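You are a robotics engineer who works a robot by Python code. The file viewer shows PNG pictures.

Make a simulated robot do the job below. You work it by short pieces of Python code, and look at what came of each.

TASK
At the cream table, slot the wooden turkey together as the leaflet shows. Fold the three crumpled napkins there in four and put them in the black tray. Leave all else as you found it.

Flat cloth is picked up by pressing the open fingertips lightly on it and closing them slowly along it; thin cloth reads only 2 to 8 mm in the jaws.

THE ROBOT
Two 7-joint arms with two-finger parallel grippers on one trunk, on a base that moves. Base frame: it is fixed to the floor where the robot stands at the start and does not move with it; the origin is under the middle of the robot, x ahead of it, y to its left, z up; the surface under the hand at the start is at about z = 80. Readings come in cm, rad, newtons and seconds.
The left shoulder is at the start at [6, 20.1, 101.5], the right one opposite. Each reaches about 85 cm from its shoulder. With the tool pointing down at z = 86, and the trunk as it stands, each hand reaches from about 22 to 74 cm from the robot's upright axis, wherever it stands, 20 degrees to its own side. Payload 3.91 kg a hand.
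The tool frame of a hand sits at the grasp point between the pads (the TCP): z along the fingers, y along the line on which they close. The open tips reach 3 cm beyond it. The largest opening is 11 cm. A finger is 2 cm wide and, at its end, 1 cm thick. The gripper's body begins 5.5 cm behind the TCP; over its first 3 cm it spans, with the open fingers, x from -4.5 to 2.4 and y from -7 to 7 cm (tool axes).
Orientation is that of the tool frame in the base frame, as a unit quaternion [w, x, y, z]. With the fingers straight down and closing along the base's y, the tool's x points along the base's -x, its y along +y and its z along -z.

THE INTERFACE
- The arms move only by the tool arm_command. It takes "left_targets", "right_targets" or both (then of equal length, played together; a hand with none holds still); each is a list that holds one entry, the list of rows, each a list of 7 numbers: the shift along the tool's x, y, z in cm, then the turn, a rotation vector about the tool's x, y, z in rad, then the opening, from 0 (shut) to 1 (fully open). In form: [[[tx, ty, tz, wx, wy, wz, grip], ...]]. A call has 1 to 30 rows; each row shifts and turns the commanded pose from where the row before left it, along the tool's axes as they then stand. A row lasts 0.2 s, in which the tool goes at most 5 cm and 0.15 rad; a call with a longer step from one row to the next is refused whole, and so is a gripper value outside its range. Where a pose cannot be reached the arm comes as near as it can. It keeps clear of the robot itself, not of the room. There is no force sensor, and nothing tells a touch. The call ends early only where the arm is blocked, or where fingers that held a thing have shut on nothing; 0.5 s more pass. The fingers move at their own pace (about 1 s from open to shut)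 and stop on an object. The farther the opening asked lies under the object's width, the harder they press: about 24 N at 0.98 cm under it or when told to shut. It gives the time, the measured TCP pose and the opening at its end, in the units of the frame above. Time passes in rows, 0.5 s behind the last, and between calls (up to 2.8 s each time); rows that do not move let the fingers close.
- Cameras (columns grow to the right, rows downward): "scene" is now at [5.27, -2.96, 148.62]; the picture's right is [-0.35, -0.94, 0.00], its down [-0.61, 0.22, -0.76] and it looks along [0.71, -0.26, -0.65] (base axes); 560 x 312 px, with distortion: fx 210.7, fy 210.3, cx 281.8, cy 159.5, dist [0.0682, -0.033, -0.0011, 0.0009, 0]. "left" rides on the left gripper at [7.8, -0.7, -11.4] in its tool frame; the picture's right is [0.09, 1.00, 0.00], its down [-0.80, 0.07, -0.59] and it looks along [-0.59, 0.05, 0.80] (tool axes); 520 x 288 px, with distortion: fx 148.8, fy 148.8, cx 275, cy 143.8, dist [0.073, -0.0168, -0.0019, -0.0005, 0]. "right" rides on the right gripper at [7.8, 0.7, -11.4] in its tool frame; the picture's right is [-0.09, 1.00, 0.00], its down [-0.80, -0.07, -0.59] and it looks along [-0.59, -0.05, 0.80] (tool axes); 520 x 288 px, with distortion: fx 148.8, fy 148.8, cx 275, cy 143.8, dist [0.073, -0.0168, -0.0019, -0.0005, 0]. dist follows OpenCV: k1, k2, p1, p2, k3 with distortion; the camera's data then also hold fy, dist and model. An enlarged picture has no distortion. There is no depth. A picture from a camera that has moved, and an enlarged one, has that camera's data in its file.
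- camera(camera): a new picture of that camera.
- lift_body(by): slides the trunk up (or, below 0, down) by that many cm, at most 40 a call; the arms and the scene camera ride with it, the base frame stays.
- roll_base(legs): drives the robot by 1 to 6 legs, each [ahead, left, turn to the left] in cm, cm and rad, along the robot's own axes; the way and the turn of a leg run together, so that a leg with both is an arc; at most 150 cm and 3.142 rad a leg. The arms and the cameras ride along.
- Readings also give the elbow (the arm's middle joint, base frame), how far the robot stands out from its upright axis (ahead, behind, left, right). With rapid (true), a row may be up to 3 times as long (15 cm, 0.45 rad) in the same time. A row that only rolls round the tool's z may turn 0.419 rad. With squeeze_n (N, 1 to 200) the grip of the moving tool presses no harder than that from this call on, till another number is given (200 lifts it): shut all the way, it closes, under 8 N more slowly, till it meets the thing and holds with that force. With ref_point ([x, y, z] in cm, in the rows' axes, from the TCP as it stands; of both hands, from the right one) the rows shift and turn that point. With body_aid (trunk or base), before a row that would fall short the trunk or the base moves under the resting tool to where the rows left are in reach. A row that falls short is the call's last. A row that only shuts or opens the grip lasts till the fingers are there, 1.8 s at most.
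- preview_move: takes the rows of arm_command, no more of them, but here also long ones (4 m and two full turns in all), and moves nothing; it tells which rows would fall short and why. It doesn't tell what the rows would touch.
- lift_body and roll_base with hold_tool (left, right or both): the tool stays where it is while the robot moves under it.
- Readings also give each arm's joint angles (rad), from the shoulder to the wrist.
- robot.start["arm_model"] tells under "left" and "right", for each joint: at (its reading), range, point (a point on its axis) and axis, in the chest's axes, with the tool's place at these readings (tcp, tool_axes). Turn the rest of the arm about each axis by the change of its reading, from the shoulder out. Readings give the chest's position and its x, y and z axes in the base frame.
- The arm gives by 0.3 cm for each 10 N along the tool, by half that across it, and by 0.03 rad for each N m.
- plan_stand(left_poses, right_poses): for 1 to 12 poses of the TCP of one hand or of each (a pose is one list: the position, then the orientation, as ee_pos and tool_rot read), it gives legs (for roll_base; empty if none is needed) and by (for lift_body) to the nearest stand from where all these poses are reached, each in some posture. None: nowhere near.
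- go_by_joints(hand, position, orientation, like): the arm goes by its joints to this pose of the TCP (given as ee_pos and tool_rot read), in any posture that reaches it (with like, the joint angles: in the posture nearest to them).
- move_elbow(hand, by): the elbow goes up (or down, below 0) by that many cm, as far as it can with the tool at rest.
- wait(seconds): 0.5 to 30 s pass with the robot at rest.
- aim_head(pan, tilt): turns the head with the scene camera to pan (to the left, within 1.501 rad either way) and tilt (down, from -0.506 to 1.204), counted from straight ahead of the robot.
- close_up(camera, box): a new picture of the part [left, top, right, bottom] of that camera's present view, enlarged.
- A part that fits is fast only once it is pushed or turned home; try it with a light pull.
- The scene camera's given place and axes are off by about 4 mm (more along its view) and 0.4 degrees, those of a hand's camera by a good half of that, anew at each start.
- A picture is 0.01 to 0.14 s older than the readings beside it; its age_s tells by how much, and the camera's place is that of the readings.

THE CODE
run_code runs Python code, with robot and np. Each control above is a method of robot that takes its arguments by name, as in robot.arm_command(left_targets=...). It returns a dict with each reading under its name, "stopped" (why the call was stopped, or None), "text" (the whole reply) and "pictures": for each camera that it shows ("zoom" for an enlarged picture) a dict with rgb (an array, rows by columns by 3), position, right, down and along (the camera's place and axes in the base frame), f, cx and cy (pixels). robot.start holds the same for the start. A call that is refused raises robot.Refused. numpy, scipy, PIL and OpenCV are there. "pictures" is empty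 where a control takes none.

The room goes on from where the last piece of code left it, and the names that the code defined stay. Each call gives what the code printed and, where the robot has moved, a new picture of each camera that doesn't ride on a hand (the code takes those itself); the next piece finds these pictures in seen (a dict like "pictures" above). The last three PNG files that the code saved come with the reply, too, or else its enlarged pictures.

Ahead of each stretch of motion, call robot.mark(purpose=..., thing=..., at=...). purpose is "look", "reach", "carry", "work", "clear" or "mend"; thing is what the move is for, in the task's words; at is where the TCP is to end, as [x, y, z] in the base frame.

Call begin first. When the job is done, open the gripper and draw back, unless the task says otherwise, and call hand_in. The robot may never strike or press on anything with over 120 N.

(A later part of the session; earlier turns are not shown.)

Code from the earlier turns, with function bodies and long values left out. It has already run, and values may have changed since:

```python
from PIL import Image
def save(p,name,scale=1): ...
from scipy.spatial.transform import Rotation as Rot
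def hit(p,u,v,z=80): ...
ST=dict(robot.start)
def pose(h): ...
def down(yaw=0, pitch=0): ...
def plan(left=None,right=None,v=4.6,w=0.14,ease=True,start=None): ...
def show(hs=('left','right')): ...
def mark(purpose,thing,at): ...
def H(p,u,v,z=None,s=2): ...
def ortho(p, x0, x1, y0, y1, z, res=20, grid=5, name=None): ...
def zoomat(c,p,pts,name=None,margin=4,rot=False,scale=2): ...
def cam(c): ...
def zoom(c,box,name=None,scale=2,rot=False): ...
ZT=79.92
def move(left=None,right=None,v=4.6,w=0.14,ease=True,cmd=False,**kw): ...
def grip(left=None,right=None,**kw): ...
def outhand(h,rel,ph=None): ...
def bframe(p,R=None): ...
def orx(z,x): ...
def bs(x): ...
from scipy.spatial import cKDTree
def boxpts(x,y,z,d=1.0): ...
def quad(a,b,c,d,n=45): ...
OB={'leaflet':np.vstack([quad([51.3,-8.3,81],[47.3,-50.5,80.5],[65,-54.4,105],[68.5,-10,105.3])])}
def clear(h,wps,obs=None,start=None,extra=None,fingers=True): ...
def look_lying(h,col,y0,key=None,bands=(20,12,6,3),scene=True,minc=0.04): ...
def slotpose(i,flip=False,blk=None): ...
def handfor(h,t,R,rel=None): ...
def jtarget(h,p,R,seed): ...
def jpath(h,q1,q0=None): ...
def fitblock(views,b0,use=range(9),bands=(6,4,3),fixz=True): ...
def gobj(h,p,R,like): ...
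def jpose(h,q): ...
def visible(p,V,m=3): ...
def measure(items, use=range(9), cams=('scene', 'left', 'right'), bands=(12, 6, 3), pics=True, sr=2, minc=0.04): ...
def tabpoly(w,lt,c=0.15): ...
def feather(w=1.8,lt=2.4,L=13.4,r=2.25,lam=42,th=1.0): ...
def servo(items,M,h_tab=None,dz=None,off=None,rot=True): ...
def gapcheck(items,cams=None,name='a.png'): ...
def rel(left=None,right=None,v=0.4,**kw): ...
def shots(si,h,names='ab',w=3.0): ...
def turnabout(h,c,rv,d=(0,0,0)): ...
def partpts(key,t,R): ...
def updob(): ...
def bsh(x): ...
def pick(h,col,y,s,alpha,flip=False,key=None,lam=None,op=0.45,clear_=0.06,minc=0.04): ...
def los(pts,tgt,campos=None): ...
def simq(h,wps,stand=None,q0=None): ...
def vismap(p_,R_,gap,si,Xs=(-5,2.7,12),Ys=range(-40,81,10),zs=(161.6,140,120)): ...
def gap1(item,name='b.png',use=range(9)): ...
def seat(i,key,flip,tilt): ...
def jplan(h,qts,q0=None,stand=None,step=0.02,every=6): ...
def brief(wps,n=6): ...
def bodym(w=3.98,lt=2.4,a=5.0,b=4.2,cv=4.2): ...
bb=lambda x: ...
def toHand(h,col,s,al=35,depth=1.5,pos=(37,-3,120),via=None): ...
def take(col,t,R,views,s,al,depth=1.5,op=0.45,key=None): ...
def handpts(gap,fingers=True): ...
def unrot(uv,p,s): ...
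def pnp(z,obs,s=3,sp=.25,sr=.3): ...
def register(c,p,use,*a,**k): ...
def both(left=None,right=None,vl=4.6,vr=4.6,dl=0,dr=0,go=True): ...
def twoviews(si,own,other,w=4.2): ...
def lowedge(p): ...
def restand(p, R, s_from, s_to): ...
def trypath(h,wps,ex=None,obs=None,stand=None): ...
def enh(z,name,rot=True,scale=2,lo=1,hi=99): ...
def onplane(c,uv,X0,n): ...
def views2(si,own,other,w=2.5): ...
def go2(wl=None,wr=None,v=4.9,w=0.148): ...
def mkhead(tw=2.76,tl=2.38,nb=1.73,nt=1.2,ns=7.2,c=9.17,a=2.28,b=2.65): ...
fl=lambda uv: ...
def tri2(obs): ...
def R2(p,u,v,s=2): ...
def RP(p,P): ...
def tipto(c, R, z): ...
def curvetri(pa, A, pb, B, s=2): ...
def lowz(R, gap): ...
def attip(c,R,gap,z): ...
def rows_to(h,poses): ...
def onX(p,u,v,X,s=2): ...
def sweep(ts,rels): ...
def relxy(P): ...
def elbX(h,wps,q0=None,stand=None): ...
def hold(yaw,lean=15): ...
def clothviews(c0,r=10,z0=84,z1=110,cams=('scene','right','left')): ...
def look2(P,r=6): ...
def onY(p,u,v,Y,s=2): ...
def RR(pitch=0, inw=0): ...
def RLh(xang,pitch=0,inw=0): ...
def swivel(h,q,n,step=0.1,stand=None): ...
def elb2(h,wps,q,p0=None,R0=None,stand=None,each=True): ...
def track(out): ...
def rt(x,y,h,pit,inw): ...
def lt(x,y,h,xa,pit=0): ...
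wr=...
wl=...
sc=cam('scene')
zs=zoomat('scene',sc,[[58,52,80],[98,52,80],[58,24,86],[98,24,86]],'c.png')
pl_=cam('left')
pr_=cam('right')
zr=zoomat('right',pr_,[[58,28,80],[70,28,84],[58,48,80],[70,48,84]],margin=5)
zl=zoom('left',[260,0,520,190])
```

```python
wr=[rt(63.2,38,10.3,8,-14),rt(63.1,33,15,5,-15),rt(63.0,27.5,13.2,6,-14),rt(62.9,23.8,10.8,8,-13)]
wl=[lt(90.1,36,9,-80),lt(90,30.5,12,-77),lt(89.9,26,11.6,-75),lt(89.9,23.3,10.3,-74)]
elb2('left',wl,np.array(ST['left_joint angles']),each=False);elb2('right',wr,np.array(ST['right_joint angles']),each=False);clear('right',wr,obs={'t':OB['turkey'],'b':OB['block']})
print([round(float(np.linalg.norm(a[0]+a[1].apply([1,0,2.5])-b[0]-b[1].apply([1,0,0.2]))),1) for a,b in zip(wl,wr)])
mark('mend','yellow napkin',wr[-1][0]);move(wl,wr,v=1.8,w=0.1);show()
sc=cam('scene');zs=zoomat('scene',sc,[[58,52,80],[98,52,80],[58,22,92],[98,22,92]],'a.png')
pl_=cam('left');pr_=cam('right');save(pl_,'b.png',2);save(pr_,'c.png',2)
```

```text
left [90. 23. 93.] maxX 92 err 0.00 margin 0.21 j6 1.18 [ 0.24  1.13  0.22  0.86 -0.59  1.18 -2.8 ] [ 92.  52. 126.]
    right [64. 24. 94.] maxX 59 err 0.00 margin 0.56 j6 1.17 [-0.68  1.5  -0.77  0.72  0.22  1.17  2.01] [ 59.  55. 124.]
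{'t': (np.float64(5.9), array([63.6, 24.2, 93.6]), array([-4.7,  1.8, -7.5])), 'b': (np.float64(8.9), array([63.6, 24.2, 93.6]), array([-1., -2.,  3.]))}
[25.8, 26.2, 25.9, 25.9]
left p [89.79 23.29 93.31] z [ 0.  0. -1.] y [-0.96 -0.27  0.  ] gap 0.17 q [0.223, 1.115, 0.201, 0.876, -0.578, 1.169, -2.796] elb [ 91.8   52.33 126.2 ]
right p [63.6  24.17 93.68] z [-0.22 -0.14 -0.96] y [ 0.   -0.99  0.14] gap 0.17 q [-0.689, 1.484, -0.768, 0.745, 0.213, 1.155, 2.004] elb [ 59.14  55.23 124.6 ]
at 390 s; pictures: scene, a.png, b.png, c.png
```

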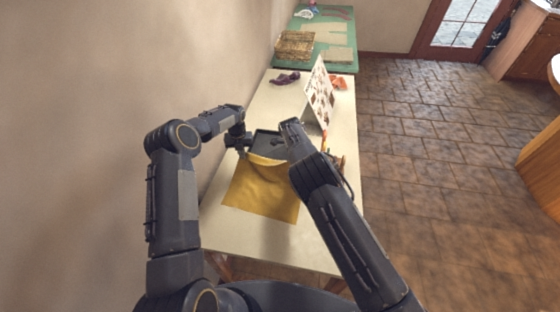

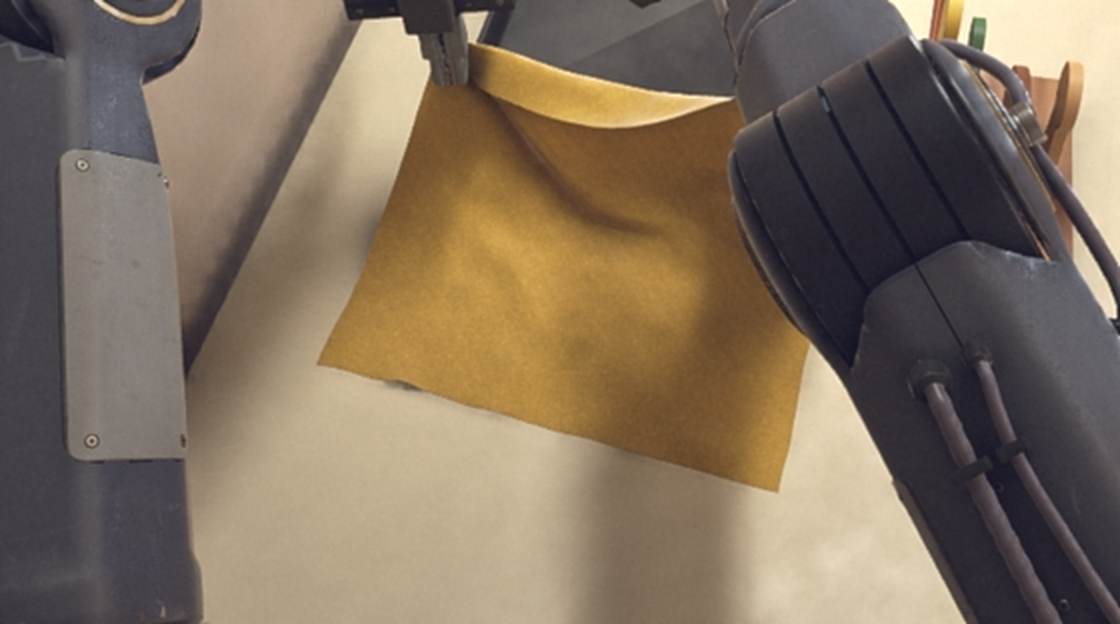

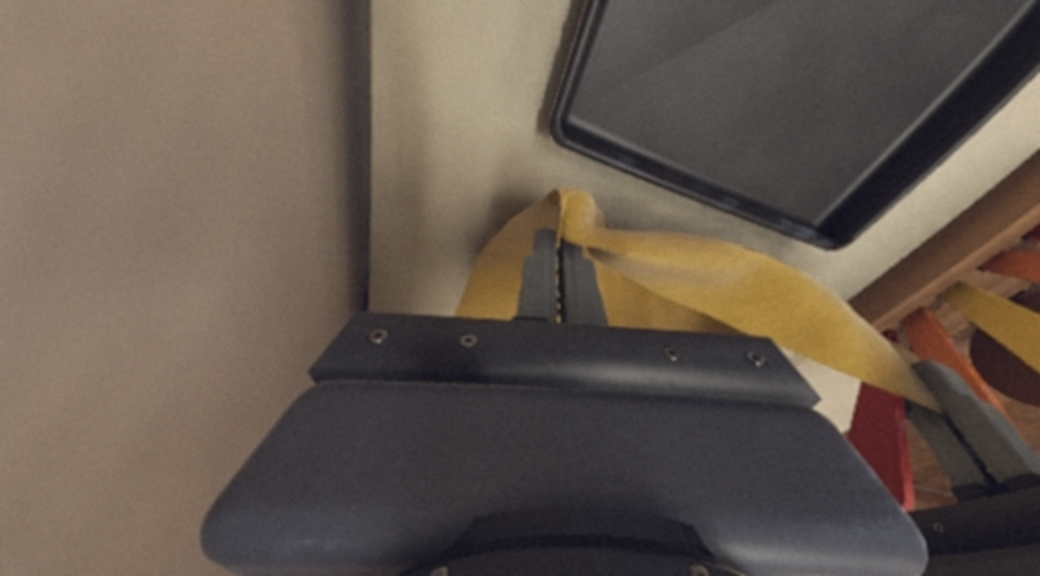

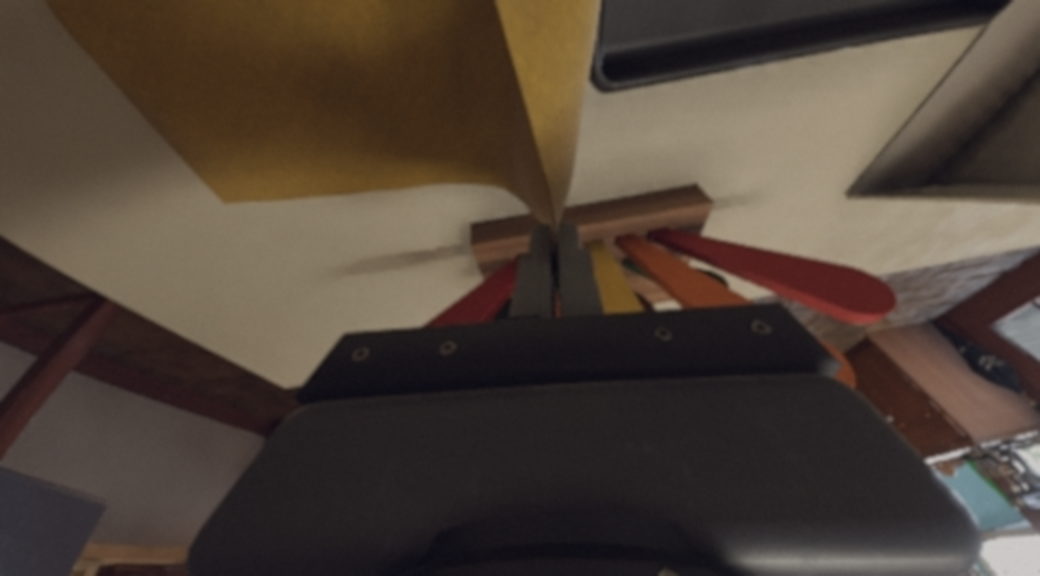

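```python
Dn=H(zs,316,364,ZT+.2);Cn=H(zs,779,492,ZT+.2);print(Dn,Cn,np.linalg.norm(Dn-Cn),H(pr_,223,202,ZT+.2))
u=(Dn-Cn)/np.linalg.norm(Dn-Cn);v=np.array([u[1],-u[0],0]);print(u,v)
def arc(P0,r,angs): return [(P0+v*r*np.cos(np.radians(a)),r*np.sin(np.radians(a))) for a in angs]
fr=Cn+2.0*u+16*v;fl_=Dn-3.2*u+16*v;print(fr,fl_)
angs=[75,95,118,142,163]
wr=[rt(p[0],p[1],h,8,-14) for p,h in arc(fr,12.3,angs)]
wl=[lt(p[0],p[1],h,xa) for (p,h),xa in zip(arc(fl_,12.0,angs),(-76,-77,-79,-81,-82))]
print([round(float(np.linalg.norm(a[0]+a[1].apply([1,0,2.5])-b[0]-b[1].apply([1,0,0.2]))),1) for a,b in zip(wl,wr)],[w[0].round(1) for w in wr])
elb2('left',wl,np.array(ST['left_joint angles']),each=False);elb2('right',wr,np.array(ST['right_joint angles']),each=False);clear('right',wr,obs={'t':OB['turkey'],'b':OB['block']})
```

```text
[95.24 42.59 80.12] [62.38 46.08 80.12] 33.04780372357986 [62.32 45.54 80.12]
[ 0.99 -0.11  0.  ] [-0.11 -0.99  0.  ]
[62.68 29.96 80.12] [90.37 27.02 80.12]
[26.7, 26.7, 26.7, 26.6, 26.6] [array([63.1, 27.2, 94.7]), array([63.5, 31.4, 95.1]), array([64. , 36.1, 93.7]), array([64.4, 40. , 90.4]), array([64.6, 42.1, 86.4])]
    left [92. 38. 86.] maxX 96 err 0.00 margin 0.25 j6 0.68 [ 0.38  0.89  0.12  1.6  -0.72  0.68 -2.75] [ 96.  57. 131.]
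    right [65. 42. 86.] maxX 65 err 0.00 margin 0.64 j6 0.68 [-1.07  1.42 -0.69  1.5   0.29  0.68  2.13] [ 65.  65. 130.]
{'t': (np.float64(5.9), array([63.1, 26.7, 94.5]), array([-1., -2.,  3.])), 'b': (np.float64(9.1), array([63.4, 25. , 94. ]), array([-1., -2.,  3.]))}
at 390 s; pictures: none, as the robot has not moved
```

```python
Cn=np.array([62.35,45.85,ZT]);u=(Dn-Cn)*[1,1,0];u/=np.linalg.norm(u);v=np.array([u[1],-u[0],0])
fr=Cn+2.0*u+16.4*v;fl_=Dn-3.4*u+16.4*v
angs=[75,95,118,142,165]
wr=[rt(p[0],p[1],h,8,-14) for p,h in arc(fr,12.7,angs)]
wl=[lt(p[0],p[1],h,xa) for (p,h),xa in zip(arc(fl_,12.3,angs),(-76,-77,-79,-81,-82))]
mark('work','yellow napkin',wr[-1][0]);move(wl,wr,v=1.6,w=0.1);show()
sc=cam('scene');zs=zoomat('scene',sc,[[58,52,80],[98,52,80],[58,24,86],[98,24,86]],'c.png')
pl_=cam('left');pr_=cam('right')
zr=zoomat('right',pr_,[[58,26,80],[70,26,84],[58,48,80],[70,48,84]],margin=5);enh(zr,'a.png',rot=True)
zl=zoom('left',[200,0,520,180]);enh(zl,'b.png',rot=True)
```

```text
left p [91.37 38.47 86.13] z [ 0.01 -0.   -1.  ] y [-0.99 -0.15 -0.01] gap 0.17 q [0.361, 0.894, 0.112, 1.613, -0.74, 0.66, -2.714] elb [ 96.21  57.39 131.4 ]
right p [64.72 41.99 86.18] z [-0.24 -0.13 -0.96] y [-0.   -0.99  0.13] gap 0.17 q [-1.068, 1.422, -0.705, 1.501, 0.316, 0.681, 2.107] elb [ 65.62  65.25 129.4 ]
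at 394 s; pictures: scene, c.png, a.png, b.png
```

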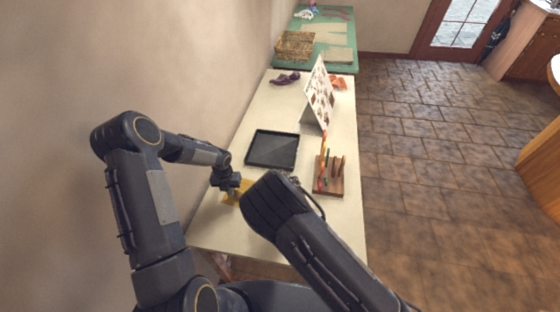

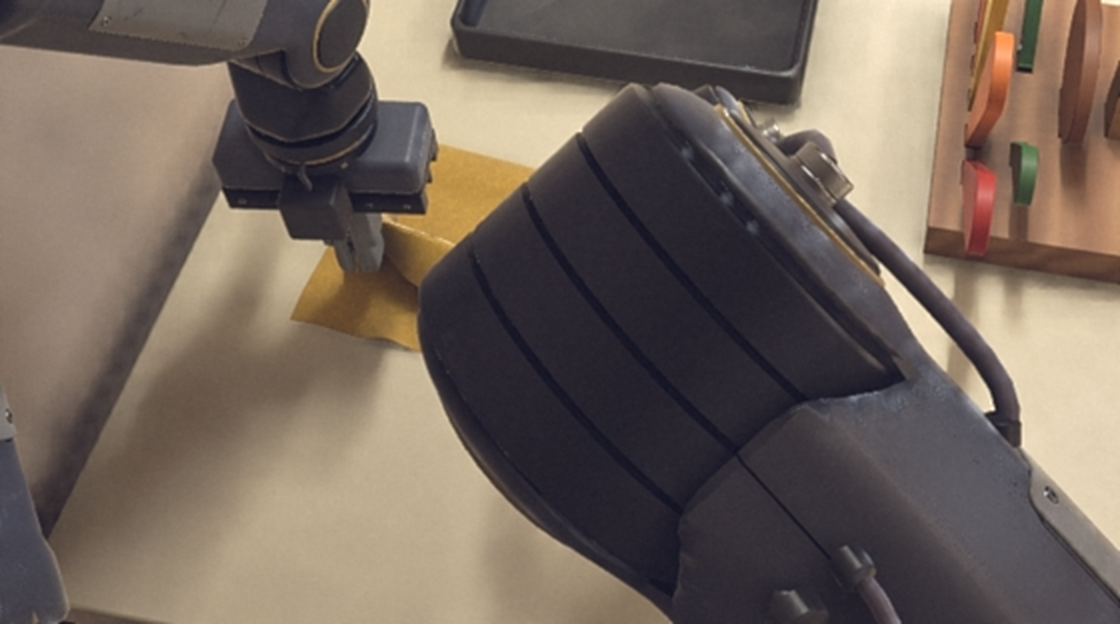

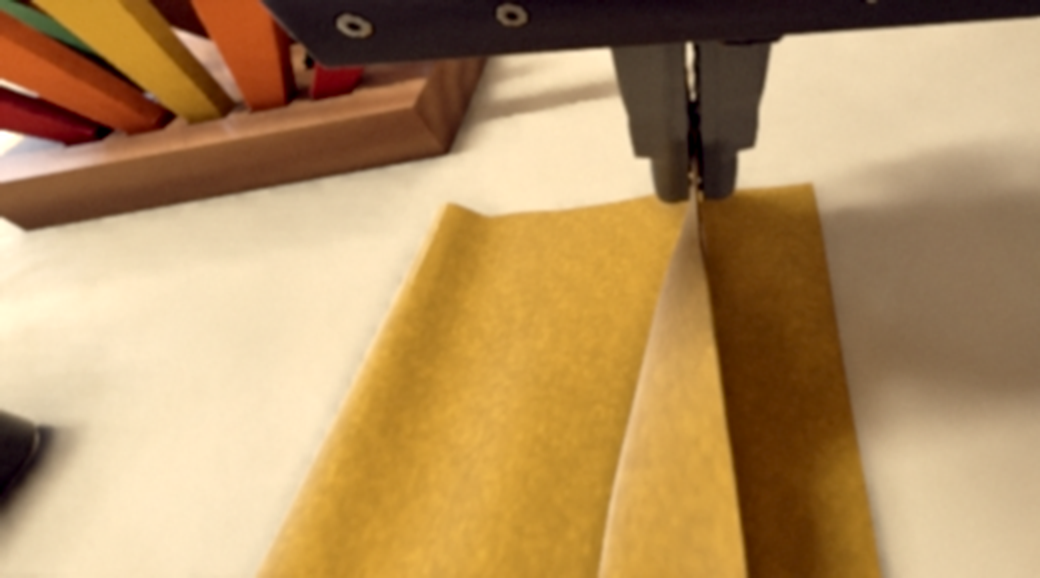

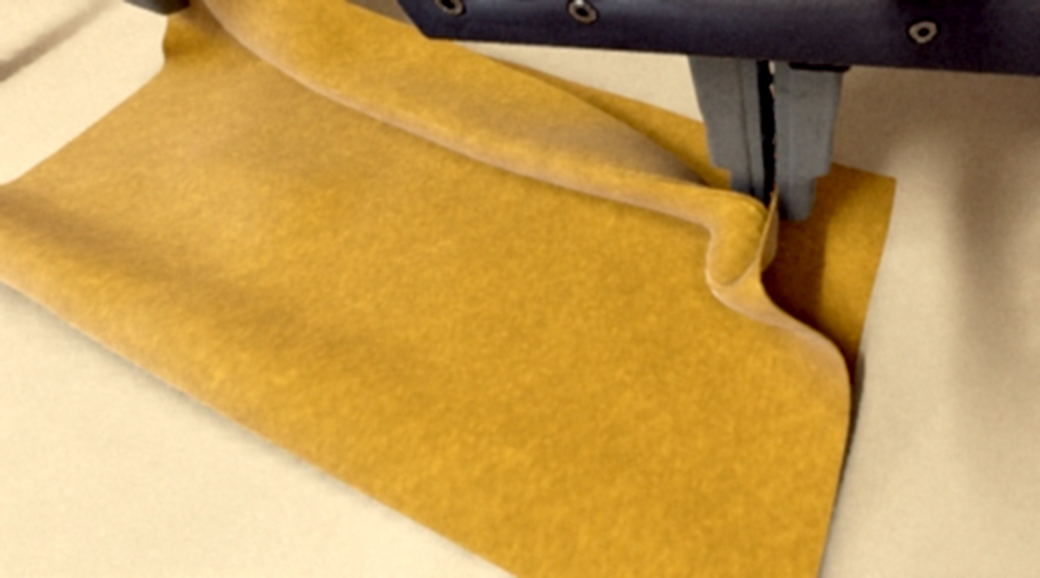

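```python
def HR(p,u,v,z): return hit(p,*unrot((u,v),p,2),z)
def cl(P): return np.array([(P-Cn)@u,(P-Cn)@v]).round(1)
print('right',[cl(HR(zr,*uv,ZT+z)) for uv,z in(((448,203),1.0),((372,355),1.0),((262,570),1.0),((812,183),.2),((882,570),.2))])
print('left',[cl(HR(zl,*uv,ZT+z)) for uv,z in(((2,285),.8),((200,405),.6),((510,574),.6),((896,178),.2),((820,574),.4))])
print('scene',[cl(H(zs,*uv,ZT+z)) for uv,z in(((440,144),.6),((532,167),.6),((290,320),.2))])
```

```text
right [array([ 0.4, 14.2]), array([ 6. , 14.3]), array([10.8, 14.5]), array([0.5, 0.3]), array([10.9,  0.5])]
left [array([ 6.3, 14.9]), array([15.6, 15.3]), array([26.5, 15.5]), array([33.4,  0.9]), array([33.9, 13. ])]
scene [array([29.6, 15.3]), array([23. , 15.2]), array([33.4,  0.6])]
at 394 s; pictures: none, as the robot has not moved
```

```python
Cn=Cn+0.3*v;Dn=Dn+0.8*v;u=(Dn-Cn)*[1,1,0];u/=np.linalg.norm(u);v=np.array([u[1],-u[0],0])
fr=Cn+2.3*u+15.3*v;fl_=Dn-3.2*u+15.3*v
seq=[(135,12.2),(100,12.8),(75,12.6),(58,12.3),(80,11.3),(105,11.1),(130,11.2),(150,11.4),(167,11.8)]
wr=[rt(*arc(fr,r,[a])[0][0][:2],arc(fr,r,[a])[0][1],8,-14) for a,r in seq]
wl=[lt(*arc(fl_,min(r,12),[a])[0][0][:2],arc(fl_,min(r,12),[a])[0][1],-74-8*(a-58)/110) for a,r in seq]
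print([round(float(np.linalg.norm(a[0]+a[1].apply([1,0,2.5])-b[0]-b[1].apply([1,0,0.2]))),1) for a,b in zip(wl,wr)])
elb2('left',wl,np.array(ST['left_joint angles']),each=False);elb2('right',wr,np.array(ST['right_joint angles']),each=False);clear('right',wr,obs={'t':OB['turkey'],'b':OB['block']})
mark('mend','yellow napkin',wr[-1][0]);move(wl,wr,v=2.0,w=0.1);show()
sc=cam('scene');zs=zoomat('scene',sc,[[58,52,80],[98,52,80],[58,24,86],[98,24,86]],'c.png')
pl_=cam('left');pr_=cam('right')
zr=zoomat('right',pr_,[[58,26,80],[70,26,84],[58,48,80],[70,48,84]],margin=5);enh(zr,'a.png',rot=True)
zl=zoom('left',[200,0,520,180]);enh(zl,'b.png',rot=True)
```

```text
[26.4, 26.5, 26.5, 26.5, 26.4, 26.4, 26.4, 26.3, 26.3]
    left [92. 38. 86.] maxX 96 err 0.00 margin 0.26 j6 0.66 [ 0.38  0.92  0.12  1.59 -0.74  0.66 -2.74] [ 96.  57. 131.]
    right [65. 42. 85.] maxX 66 err 0.00 margin 0.61 j6 0.68 [-1.07  1.45 -0.7   1.48  0.32  0.68  2.12] [ 66.  65. 129.]
{'t': (np.float64(5.3), array([62.9, 24.4, 93.3]), array([-4.7, -1.8, -7.5])), 'b': (np.float64(8.3), array([62.9, 24.4, 93.3]), array([-1., -2.,  3.]))}
left p [91.57 38.37 85.58] z [-0.01  0.   -1.  ] y [-0.99 -0.14  0.01] gap 0.17 q [0.387, 0.913, 0.136, 1.59, -0.738, 0.675, -2.738] elb [ 96.78  57.3  130.6 ]
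right p [64.85 41.96 85.41] z [-0.24 -0.14 -0.96] y [ 0.01 -0.99  0.14] gap 0.17 q [-1.061, 1.438, -0.693, 1.496, 0.307, 0.66, 2.115] elb [ 65.74  64.97 128.9 ]
at 399 s; pictures: scene, c.png, a.png, b.png
```

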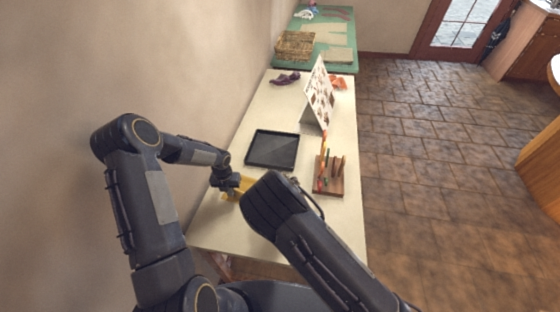

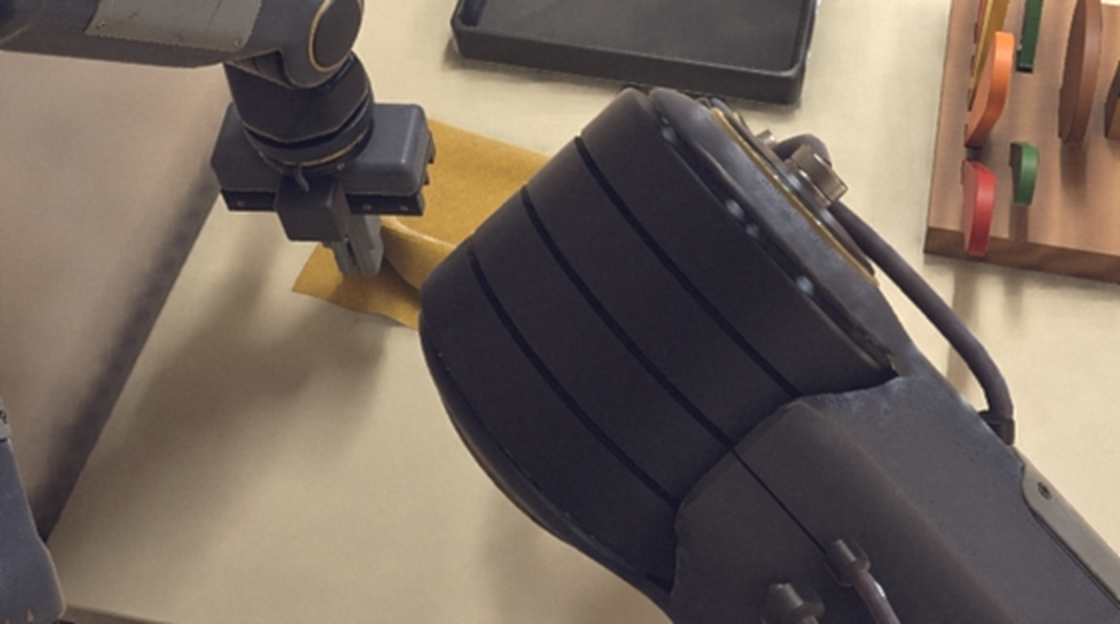

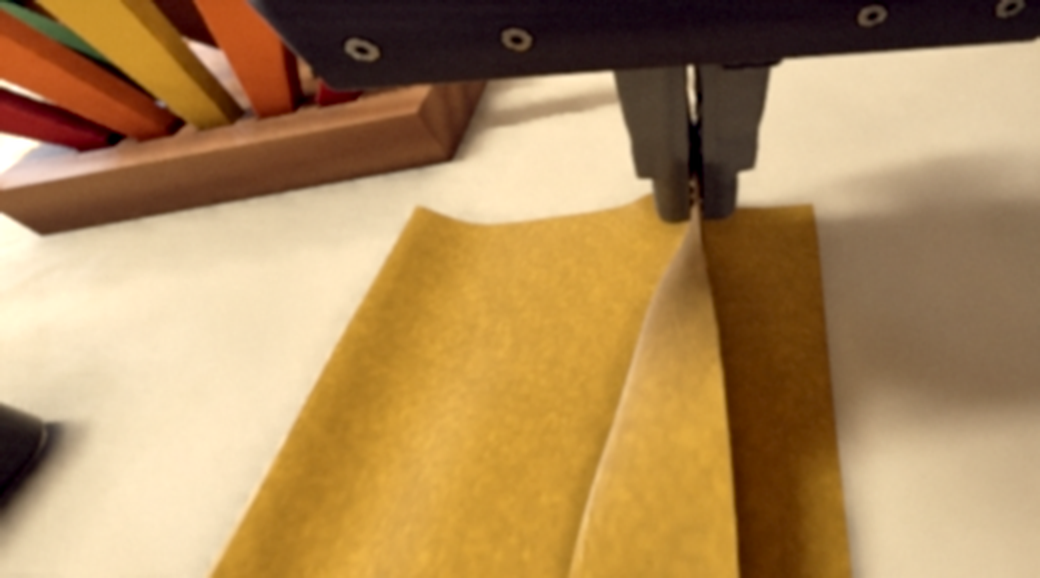

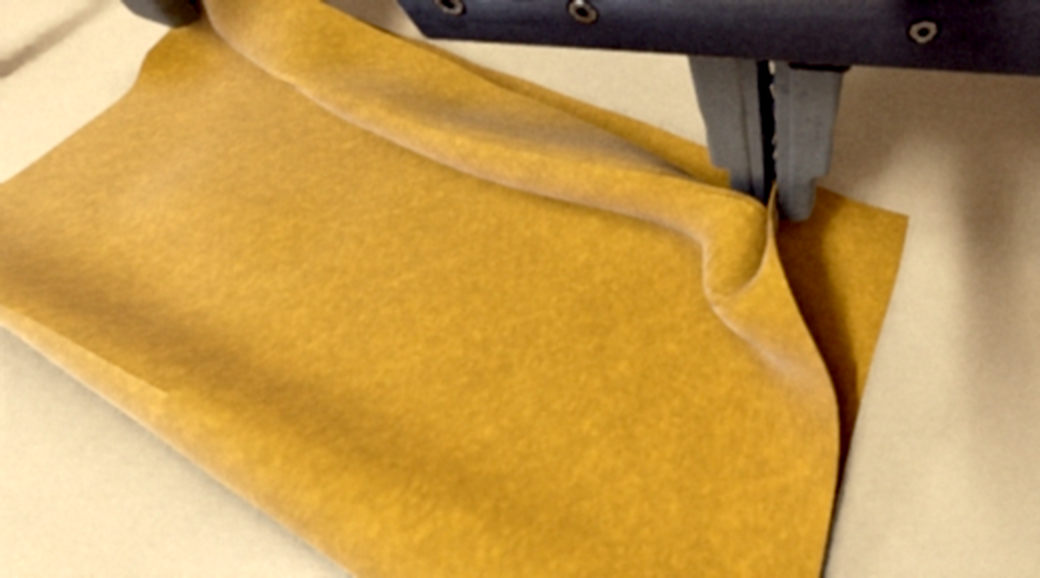

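```python
print('right',[cl(HR(zr,*uv,ZT+z)) for uv,z in(((417,207),1.0),((335,350),1.0),((215,572),1.0),((813,205),.2),((853,570),.2))])
print('left',[cl(HR(zl,*uv,ZT+z)) for uv,z in(((2,325),.8),((160,430),.7),((350,574),.7),((908,216),.2),((822,574),.4))])
print('scene',[cl(H(zs,*uv,ZT+z)) for uv,z in(((430,119),.7),((548,156),.7),((292,291),.2))])
for h in('left','right'): p,R=pose(h);print(h,cl(p+R.apply([0,0,3])))
```

```text
right [array([ 0.5, 15.4]), array([ 6.1, 15.3]), array([11.2, 15.1]), array([1.3, 0.1]), array([10.9,  0.6])]
left [array([ 8.6, 15.1]), array([16. , 15.4]), array([23.5, 15.9]), array([34.3,  1.9]), array([34.2, 12.1])]
scene [array([31.3, 16.2]), array([22.5, 15.6]), array([34.3,  1.6])]
left [29.9  3.8]
right [2.3 3.8]
at 399 s; pictures: none, as the robot has not moved
```

```python
P=lambda a,b:(Cn+a*u+b*v)[:2]
wr=[rt(*P(3.1,3.0),1.4,14,-12)];wl=[lt(*P(30.8,3.9),1.2,-84)]
mark('work','yellow napkin',wr[-1][0]);move(wl,wr,v=1.0,w=0.05)
mark('clear','yellow napkin',wr[-1][0]+[0,3,8]);grip(left=0.25,right=0.25)
pl,Rl_=pose('left');pr,Rr_=pose('right')
wl=[(pl+[0,1.5,3],Rl_,0.3),(pl+[-2,3,10],RLh(-60),0.5)]
wr=[(pr+[0,2.5,3],Rr_,0.3),(pr+[-1,2,11],Rot.from_euler('z',-20,degrees=True)*RR(0,-5),0.5)]
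Rn,Rf=down(-90,12),down(90,12)
wl2=[(np.array([80,47,99.]),down(-180,5),0.65),(np.array([72,47,98.]),Rn,0.65)]
wr2=[(np.array([63,33,100.]),Rf,0.65)]
elb2('left',wl+wl2+[(np.array([67,44,83.]),Rn,0)],np.array(ST['left_joint angles']));elb2('right',wr+wr2+[(np.array([66,31,83.]),Rf,0)],np.array(ST['right_joint angles']))
move(wl,wr,v=2,w=0.12);show()
pl_=cam('left');pr_=cam('right');save(pl_,'a.png',2);save(pr_,'b.png',2)
```

```text
gaps 2.8 2.76
    left [93. 40. 87.] maxX 97 err 0.00 margin 0.21 j6 0.68 [ 0.42  0.86  0.15  1.64 -0.75  0.68 -2.8 ] [ 97.  59. 132.]
    left [91. 41. 94.] maxX 97 err 0.00 margin 0.34 j6 0.70 [ 0.3   0.67  0.1   1.75 -0.61  0.75 -2.41] [ 95.  62. 137.]
    left [80. 47. 99.] maxX 94 err 0.00 margin 0.64 j6 0.68 [-0.07  0.49 -0.08  2.01 -0.36  0.68 -1.31] [ 89.  66. 143.]
    left [72. 47. 98.] maxX 88 err 0.00 margin 0.51 j6 0.33 [-0.8   0.66 -0.63  2.14 -0.05  0.33  0.28] [ 75.  67. 145.]
    left [67. 44. 83.] maxX 73 err 0.00 margin 0.54 j6 0.04 [-0.63  1.17 -0.44  1.92  0.06  0.04  0.33] [ 67.  56. 133.]
    right [66. 45. 87.] maxX 67 err 0.00 margin 0.66 j6 0.53 [-1.22  1.4  -0.71  1.66  0.34  0.53  2.2 ] [ 67.  70. 131.]
    right [65. 45. 95.] maxX 65 err 0.00 margin 0.75 j6 0.64 [-1.08  1.15 -0.72  1.61  0.43  0.87  2.25] [ 60.  66. 137.]
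    right [ 63.  33. 100.] maxX 64 err 1.27 margin 0.03 j6 0.94 [-0.89  1.57 -1.47  0.99  1.16  1.67  2.97] [ 64.  60. 124.]
    right [66. 31. 83.] maxX 65 err 2.63 margin 0.03 j6 1.56 [-0.7   1.95 -1.66  0.7   1.55  1.56  2.97] [ 63.  57. 110.]
left p [90.42 41.23 94.07] z [ 0. -0. -1.] y [-0.87 -0.5   0.  ] gap 5.56 q [0.276, 0.658, 0.075, 1.758, -0.6, 0.737, -2.405] elb [ 94.62  62.03 137.8 ]
right p [64.67 44.9  95.22] z [-0.08  0.03 -1.  ] y [-0.34 -0.94  0.  ] gap 5.32 q [-1.077, 1.143, -0.724, 1.613, 0.428, 0.869, 2.231] elb [ 60.39  66.67 137.  ]
at 404 s; pictures: scene, a.png, b.png
```

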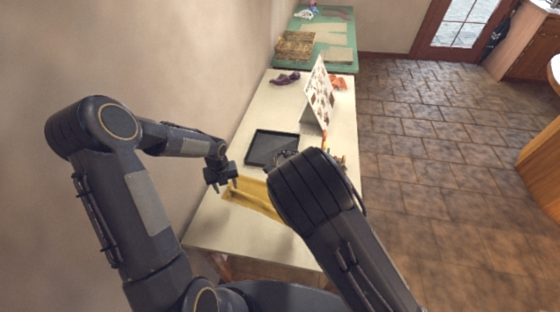

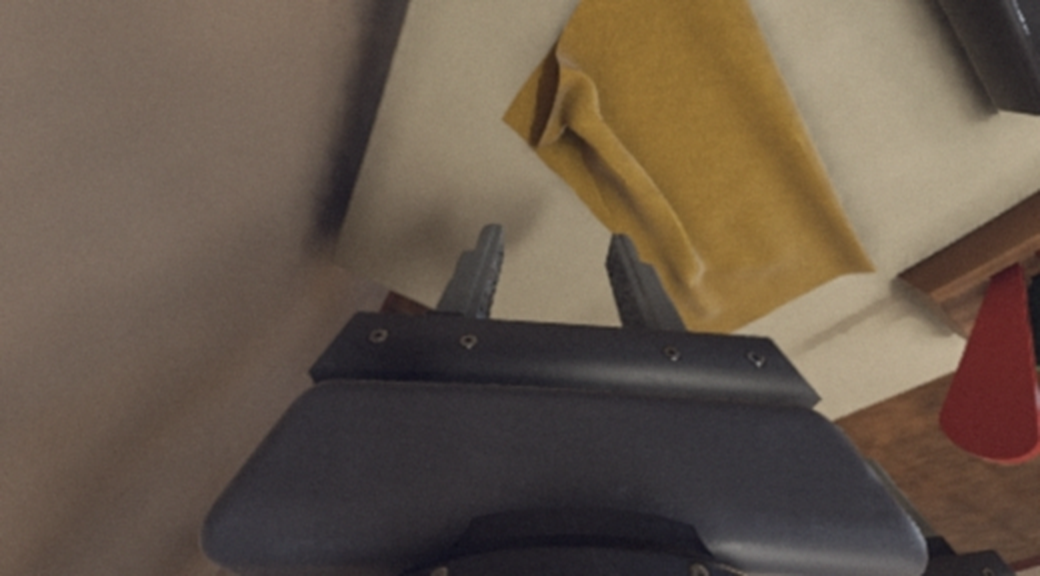

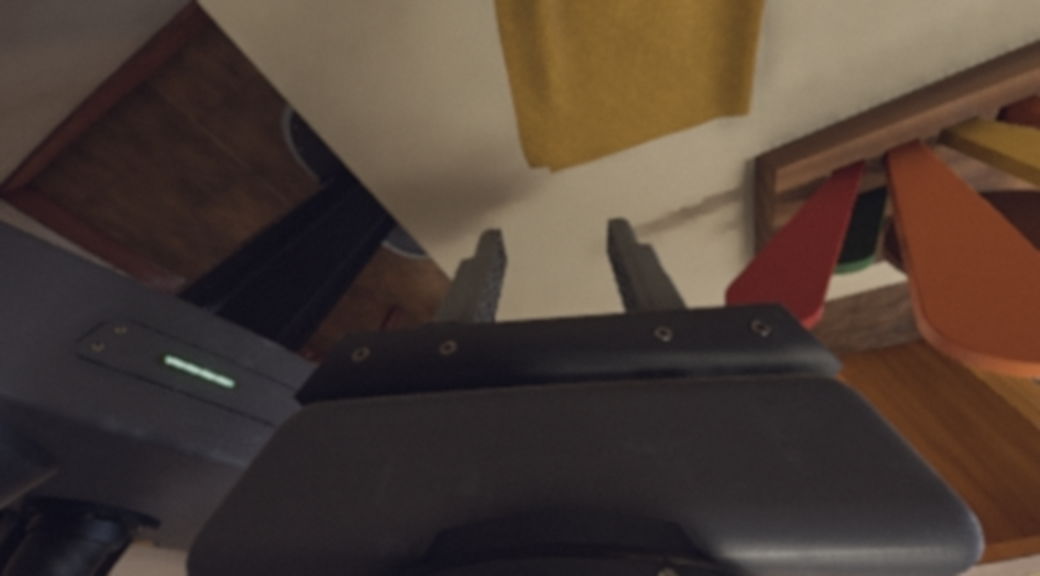

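```python
zl=zoom('left',[235,0,385,170]);enh(zl,'a.png',rot=True)
sc=cam('scene');zs=zoomat('scene',sc,[[72,48,80],[98,48,80],[72,24,82],[98,24,82]],margin=2);enh(zs,'b.png',rot=False)
a=ortho(pl_,58,100,22,52,ZT+.4,res=20,grid=2);b=ortho(zs,58,100,22,52,ZT+.4,res=20,grid=2);c=ortho(pr_,58,100,22,52,ZT+.4,res=20,grid=2)
Image.fromarray(np.hstack([a,b,c])).save('c.png')
```

```text
at 404 s; pictures: a.png, b.png, c.png
```

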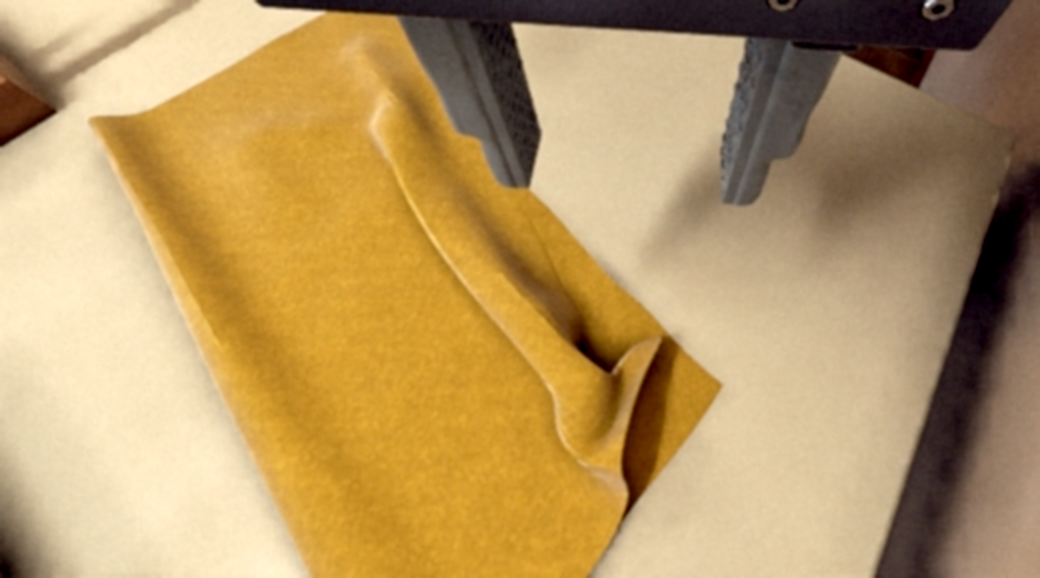

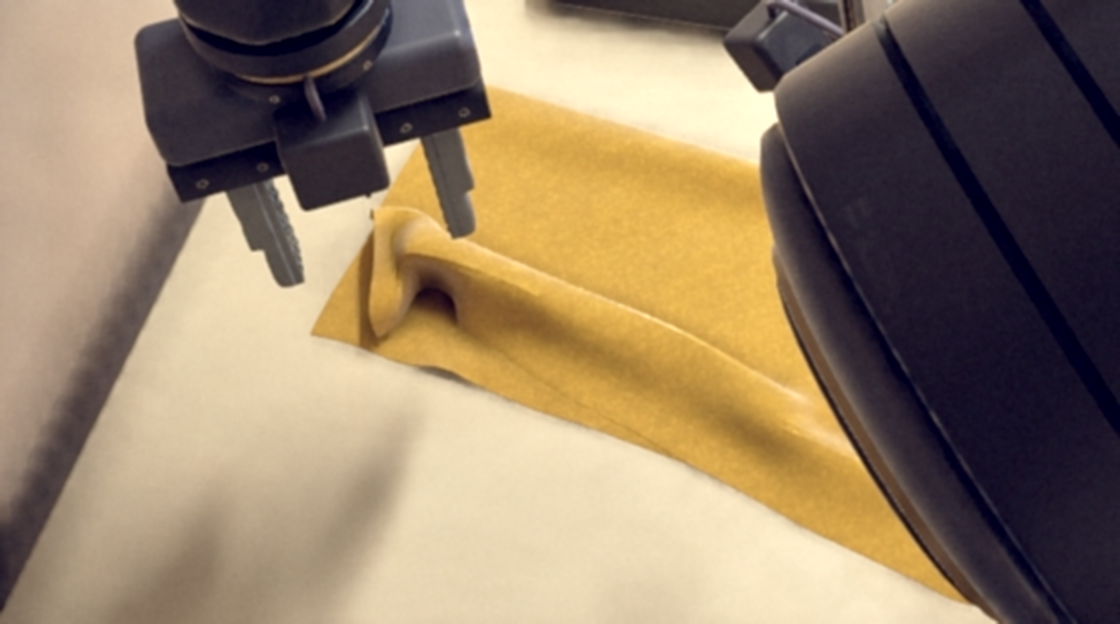

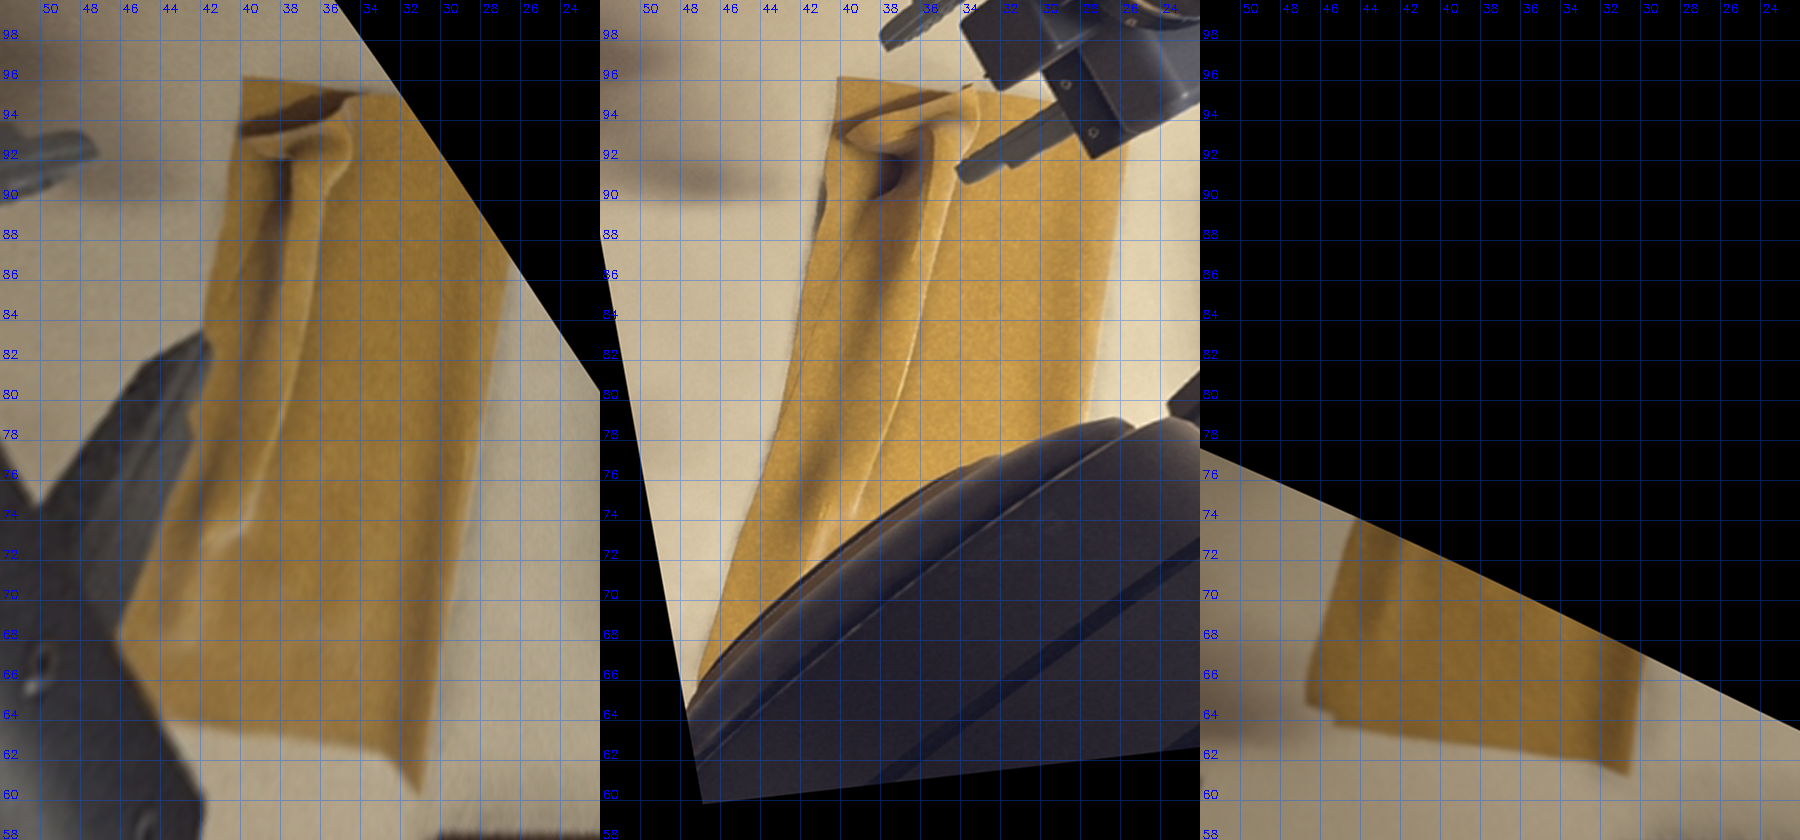

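```python
def yawof(vec): return np.degrees(np.arctan2(vec[1],vec[0]))
def pinchR(camdir,lean,inner,tilt=3):
    # fingers down, camera toward camdir; lean>0: wrist toward the camera side; the finger on the 'inner' side is raised by tilt
    R=down(yawof(-np.array(camdir)),lean);inner=np.array(inner,float);ax=np.cross(inner,[0,0,1])
    return Rot.from_rotvec(np.radians(tilt)*ax/np.linalg.norm(ax))*R
def hh(out,g=None):
    T=track(out);best=(99,)
    for i,(a,b) in enumerate(zip(T['left'],T['right'])):
        A=a[1].apply(handpts(max(out['left'][i][6]*11,.5)))+a[0];B=b[1].apply(handpts(max(out['right'][i][6]*11,.5)))+b[0]
        d=cKDTree(A).query(B)[0].min()
        if d<best[0]: best=(round(d,1),i)
    print('hand to hand',best)
C2=np.array([63.7,45.3,ZT]);u=np.array([0.989,-0.148,0]);v=np.array([u[1],-u[0],0]);P=lambda a,b:(C2+a*u+b*v)[:2]
Rn=pinchR(-v,17,u);Rf=pinchR(-v,-8,u)
gn=attip(P(2.7,2.1),Rn,6.6,ZT+0.02);gf=attip(P(2.5,12.9),Rf,6.6,ZT+0.02);print(gn,gf,Rn.apply([0,0,1]),Rf.apply([0,0,1]),Rn.apply([0,1,0]))
wl=[(np.array([82,47,96.]),down(-180,8),0.6),(gn+[2,2,9],Rn,0.6),(gn+[0,0,4],Rn,0.6)]
wr=[(np.array([64,34,96.]),Rot.from_euler('z',60,degrees=True)*RR(0,-3),0.6),(gf+[0,0,8],Rf,0.6),(gf+[0,0,4],Rf,0.6)]
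elb2('left',wl+[(gn,Rn,0)],np.array(ST['left_joint angles']));elb2('right',wr+[(gf,Rf,0)],np.array(ST['right_joint angles']))
out=plan(wl+[(gn,Rn,0.6)],wr+[(gf,Rf,0.6)]);hh(out);clear('right',wr+[(gf,Rf,0.6)],obs={'t':OB['turkey'],'b':OB['block']});clear('left',wl+[(gn,Rn,0.6)],obs={'t':OB['turkey'],'b':OB['block']})
print(robot.preview_move(left_targets=[out['left']],right_targets=[out['right']])['text'])
```

```text
[66.04 43.71 83.31] [64.05 31.78 83.26] [ 0.01 -0.3  -0.95] [ 0.07  0.13 -0.99] [ 0.99 -0.15  0.05]
    left [82. 47. 96.] maxX 94 err 0.00 margin 0.64 j6 0.59 [ 0.04  0.54 -0.09  2.01 -0.3   0.59 -1.46] [ 90.  64. 142.]
    left [68. 46. 92.] maxX 89 err 0.00 margin 0.50 j6 0.08 [-0.85  0.92 -0.6   2.12  0.32  0.08 -0.07] [ 68.  63. 141.]
    left [66. 44. 87.] maxX 67 err 0.00 margin 0.59 j6 0.02 [-0.77  1.09 -0.52  2.    0.35  0.02 -0.05] [ 66.  60. 137.]
    left [66. 44. 83.] maxX 65 err 0.00 margin 0.70 j6 0.07 [-0.69  1.19 -0.46  1.96  0.35 -0.07 -0.05] [ 65.  57. 133.]
    right [64. 34. 96.] maxX 60 err 0.00 margin 0.89 j6 0.87 [-0.7   1.13 -0.41  1.28  0.02  0.91  1.02] [ 53.  57. 135.]
    right [64. 32. 91.] maxX 52 err 0.00 margin 0.79 j6 0.94 [-0.47  1.27 -0.22  1.04  0.01  1.06  0.57] [ 50.  52. 129.]
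    right [64. 32. 87.] maxX 51 err 0.00 margin 0.71 j6 1.01 [-0.44  1.35 -0.22  1.01  0.01  1.01  0.56] [ 51.  51. 126.]
    right [64. 32. 83.] maxX 51 err 0.00 margin 0.62 j6 0.96 [-0.42  1.44 -0.21  0.97  0.01  0.96  0.55] [ 51.  50. 124.]
hand to hand (np.float64(2.3), 23)
{'t': (np.float64(1.9), array([64. , 31.8, 85.2]), array([-2.4, -5.8, -8.5])), 'b': (np.float64(2.1), array([64. , 31.8, 83.3]), array([-1. , -4.9, -0.5]))}
{'t': (np.float64(7.9), array([66. , 43.7, 87.2]), array([-2.4, -5.8, -5.5])), 'b': (np.float64(13.0), array([66. , 43.7, 86.2]), array([-1. , -4.3,  3. ]))}
every row is in reach
at 404 s; pictures: scene
```

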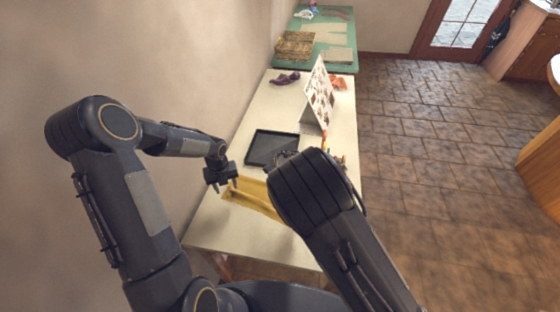

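```python
Rn=pinchR(-v,10,u);Rf=pinchR(-v,-14,u,0.5)
gn=attip(P(2.7,2.1),Rn,6.6,ZT+0.02);gf=attip(P(2.6,12.9),Rf,6.6,ZT+0.1)
wr=[(np.array([65,34,96.]),Rot.from_euler('z',60,degrees=True)*RR(0,-3),0.6),(gf+[1,0,8],Rf,0.6),(gf+[0,0,4],Rf,0.6)]
for mid in ([(np.array([82,45,96.]),down(-180,0),0.6),(gn+[2,1,9],pinchR(-v,0,u),0.6)],
            [(np.array([84,43,96.]),down(-150,-10),0.6),(gn+[4,1,9],pinchR(-v,0,u,-10),0.6)],
            [(np.array([80,45,96.]),Rot.from_euler('y',15,degrees=True)*down(-180,0),0.6),(gn+[2,1,9],pinchR(-v,3,u,-15),0.6)]):
    wl=mid+[(gn+[0,0,4],Rn,0.6)];elb2('left',wl+[(gn,Rn,0)],np.array(ST['left_joint angles']));out=plan(wl+[(gn,Rn,0.6)],wr+[(gf,Rf,0.6)]);hh(out)
elb2('right',wr+[(gf,Rf,0)],np.array(ST['right_joint angles']),each=False);clear('right',wr+[(gf,Rf,0.6)],obs={'t':OB['turkey'],'b':OB['block']})
```

```text
left [82. 45. 96.] maxX 93 err 0.00 margin 0.70 j6 0.63 [-0.12  0.6  -0.19  1.95 -0.42  0.63 -1.28] [ 87.  63. 142.]
    left [68. 44. 92.] maxX 86 err 0.00 margin 0.70 j6 0.53 [-0.71  0.94 -0.51  1.86  0.06  0.55  0.13] [ 70.  60. 139.]
    left [66. 43. 87.] maxX 69 err 0.00 margin 0.75 j6 0.22 [-0.72  1.08 -0.49  1.9   0.09  0.22  0.18] [ 67.  59. 136.]
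    left [66. 43. 83.] maxX 66 err 0.00 margin 0.79 j6 0.14 [-0.67  1.19 -0.46  1.87  0.1   0.14  0.18] [ 66.  57. 133.]
hand to hand (np.float64(0.9), 17)
    left [84. 43. 96.] maxX 93 err 0.00 margin 0.76 j6 0.70 [-0.28  0.71 -0.38  1.81 -0.37  0.78 -0.79] [ 83.  60. 141.]
    left [70. 44. 92.] maxX 82 err 0.00 margin 0.76 j6 0.52 [-0.4   0.83 -0.32  1.89  0.13  0.52 -0.11] [ 79.  59. 139.]
    left [66. 43. 87.] maxX 73 err 0.00 margin 0.74 j6 0.22 [-0.73  1.08 -0.5   1.9   0.12  0.22  0.15] [ 67.  59. 136.]
    left [66. 43. 83.] maxX 66 err 0.00 margin 0.79 j6 0.14 [-0.67  1.19 -0.46  1.87  0.13  0.14  0.15] [ 66.  57. 133.]
hand to hand (np.float64(1.6), 16)
    left [80. 45. 96.] maxX 94 err 0.00 margin 0.70 j6 0.62 [ 0.13  0.59  0.01  1.94 -0.17  0.62 -1.58] [ 92.  63. 140.]
    left [68. 44. 92.] maxX 91 err 0.00 margin 0.71 j6 0.45 [-0.39  0.82 -0.3   1.92  0.32  0.45 -0.28] [ 79.  59. 139.]
    left [66. 43. 87.] maxX 75 err 0.00 margin 0.73 j6 0.23 [-0.76  1.1  -0.54  1.9   0.31  0.23 -0.02] [ 66.  59. 136.]
    left [66. 43. 83.] maxX 65 err 0.00 margin 0.79 j6 0.14 [-0.7   1.2  -0.49  1.87  0.32  0.14 -0.03] [ 65.  57. 133.]
hand to hand (np.float64(1.9), 19)
    right [64. 31. 83.] maxX 51 err 0.00 margin 0.54 j6 1.17 [-0.39  1.52 -0.21  0.78  0.03  1.17  0.55] [ 51.  50. 121.]
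{'t': (np.float64(2.3), array([64.2, 31.4, 83.2]), array([-2.4, -5.8, -8.5])), 'b': (np.float64(2.1), array([64.2, 31.4, 83.2]), array([-1. , -4.9, -0.5]))}
at 404 s; pictures: none, as the robot has not moved
```

```python
wl=[(np.array([80,46,96.]),Rot.from_euler('y',15,degrees=True)*down(-180,0),0.6),(gn+[2,3,9],pinchR(-v,5,u,-12),0.6),(gn+[0,0.5,4],Rn,0.6)]
out=plan(wl,wr);hh(out);hh(plan(wl+[(gn,Rn,.6)],wr+[(gf,Rf,.6)]))
mark('reach','yellow napkin',gn);move(wl,wr);show()
pl_=cam('left');pr_=cam('right');save(pl_,'a.png',2);save(pr_,'b.png',2)
a=ortho(pl_,56,76,26,50,ZT+.4,res=30,grid=2);c=ortho(pr_,56,76,26,50,ZT+.4,res=30,grid=2)
Image.fromarray(np.hstack([a,c])).save('c.png')
```

```text
hand to hand (np.float64(2.8), 23)
hand to hand (np.float64(2.3), 24)
left p [66.04 44.   87.21] z [ 0.02 -0.18 -0.98] y [ 0.99 -0.15  0.05] gap 6.68 q [-0.777, 1.096, -0.545, 1.925, 0.337, 0.211, -0.038] elb [ 65.67  59.86 136.3 ]
right p [64.19 31.43 87.04] z [ 0.05  0.24 -0.97] y [ 0.99 -0.16  0.01] gap 6.61 q [-0.414, 1.433, -0.215, 0.831, 0.031, 1.215, 0.552] elb [ 51.2   50.35 123.5 ]
at 410 s; pictures: scene, a.png, b.png, c.png
```

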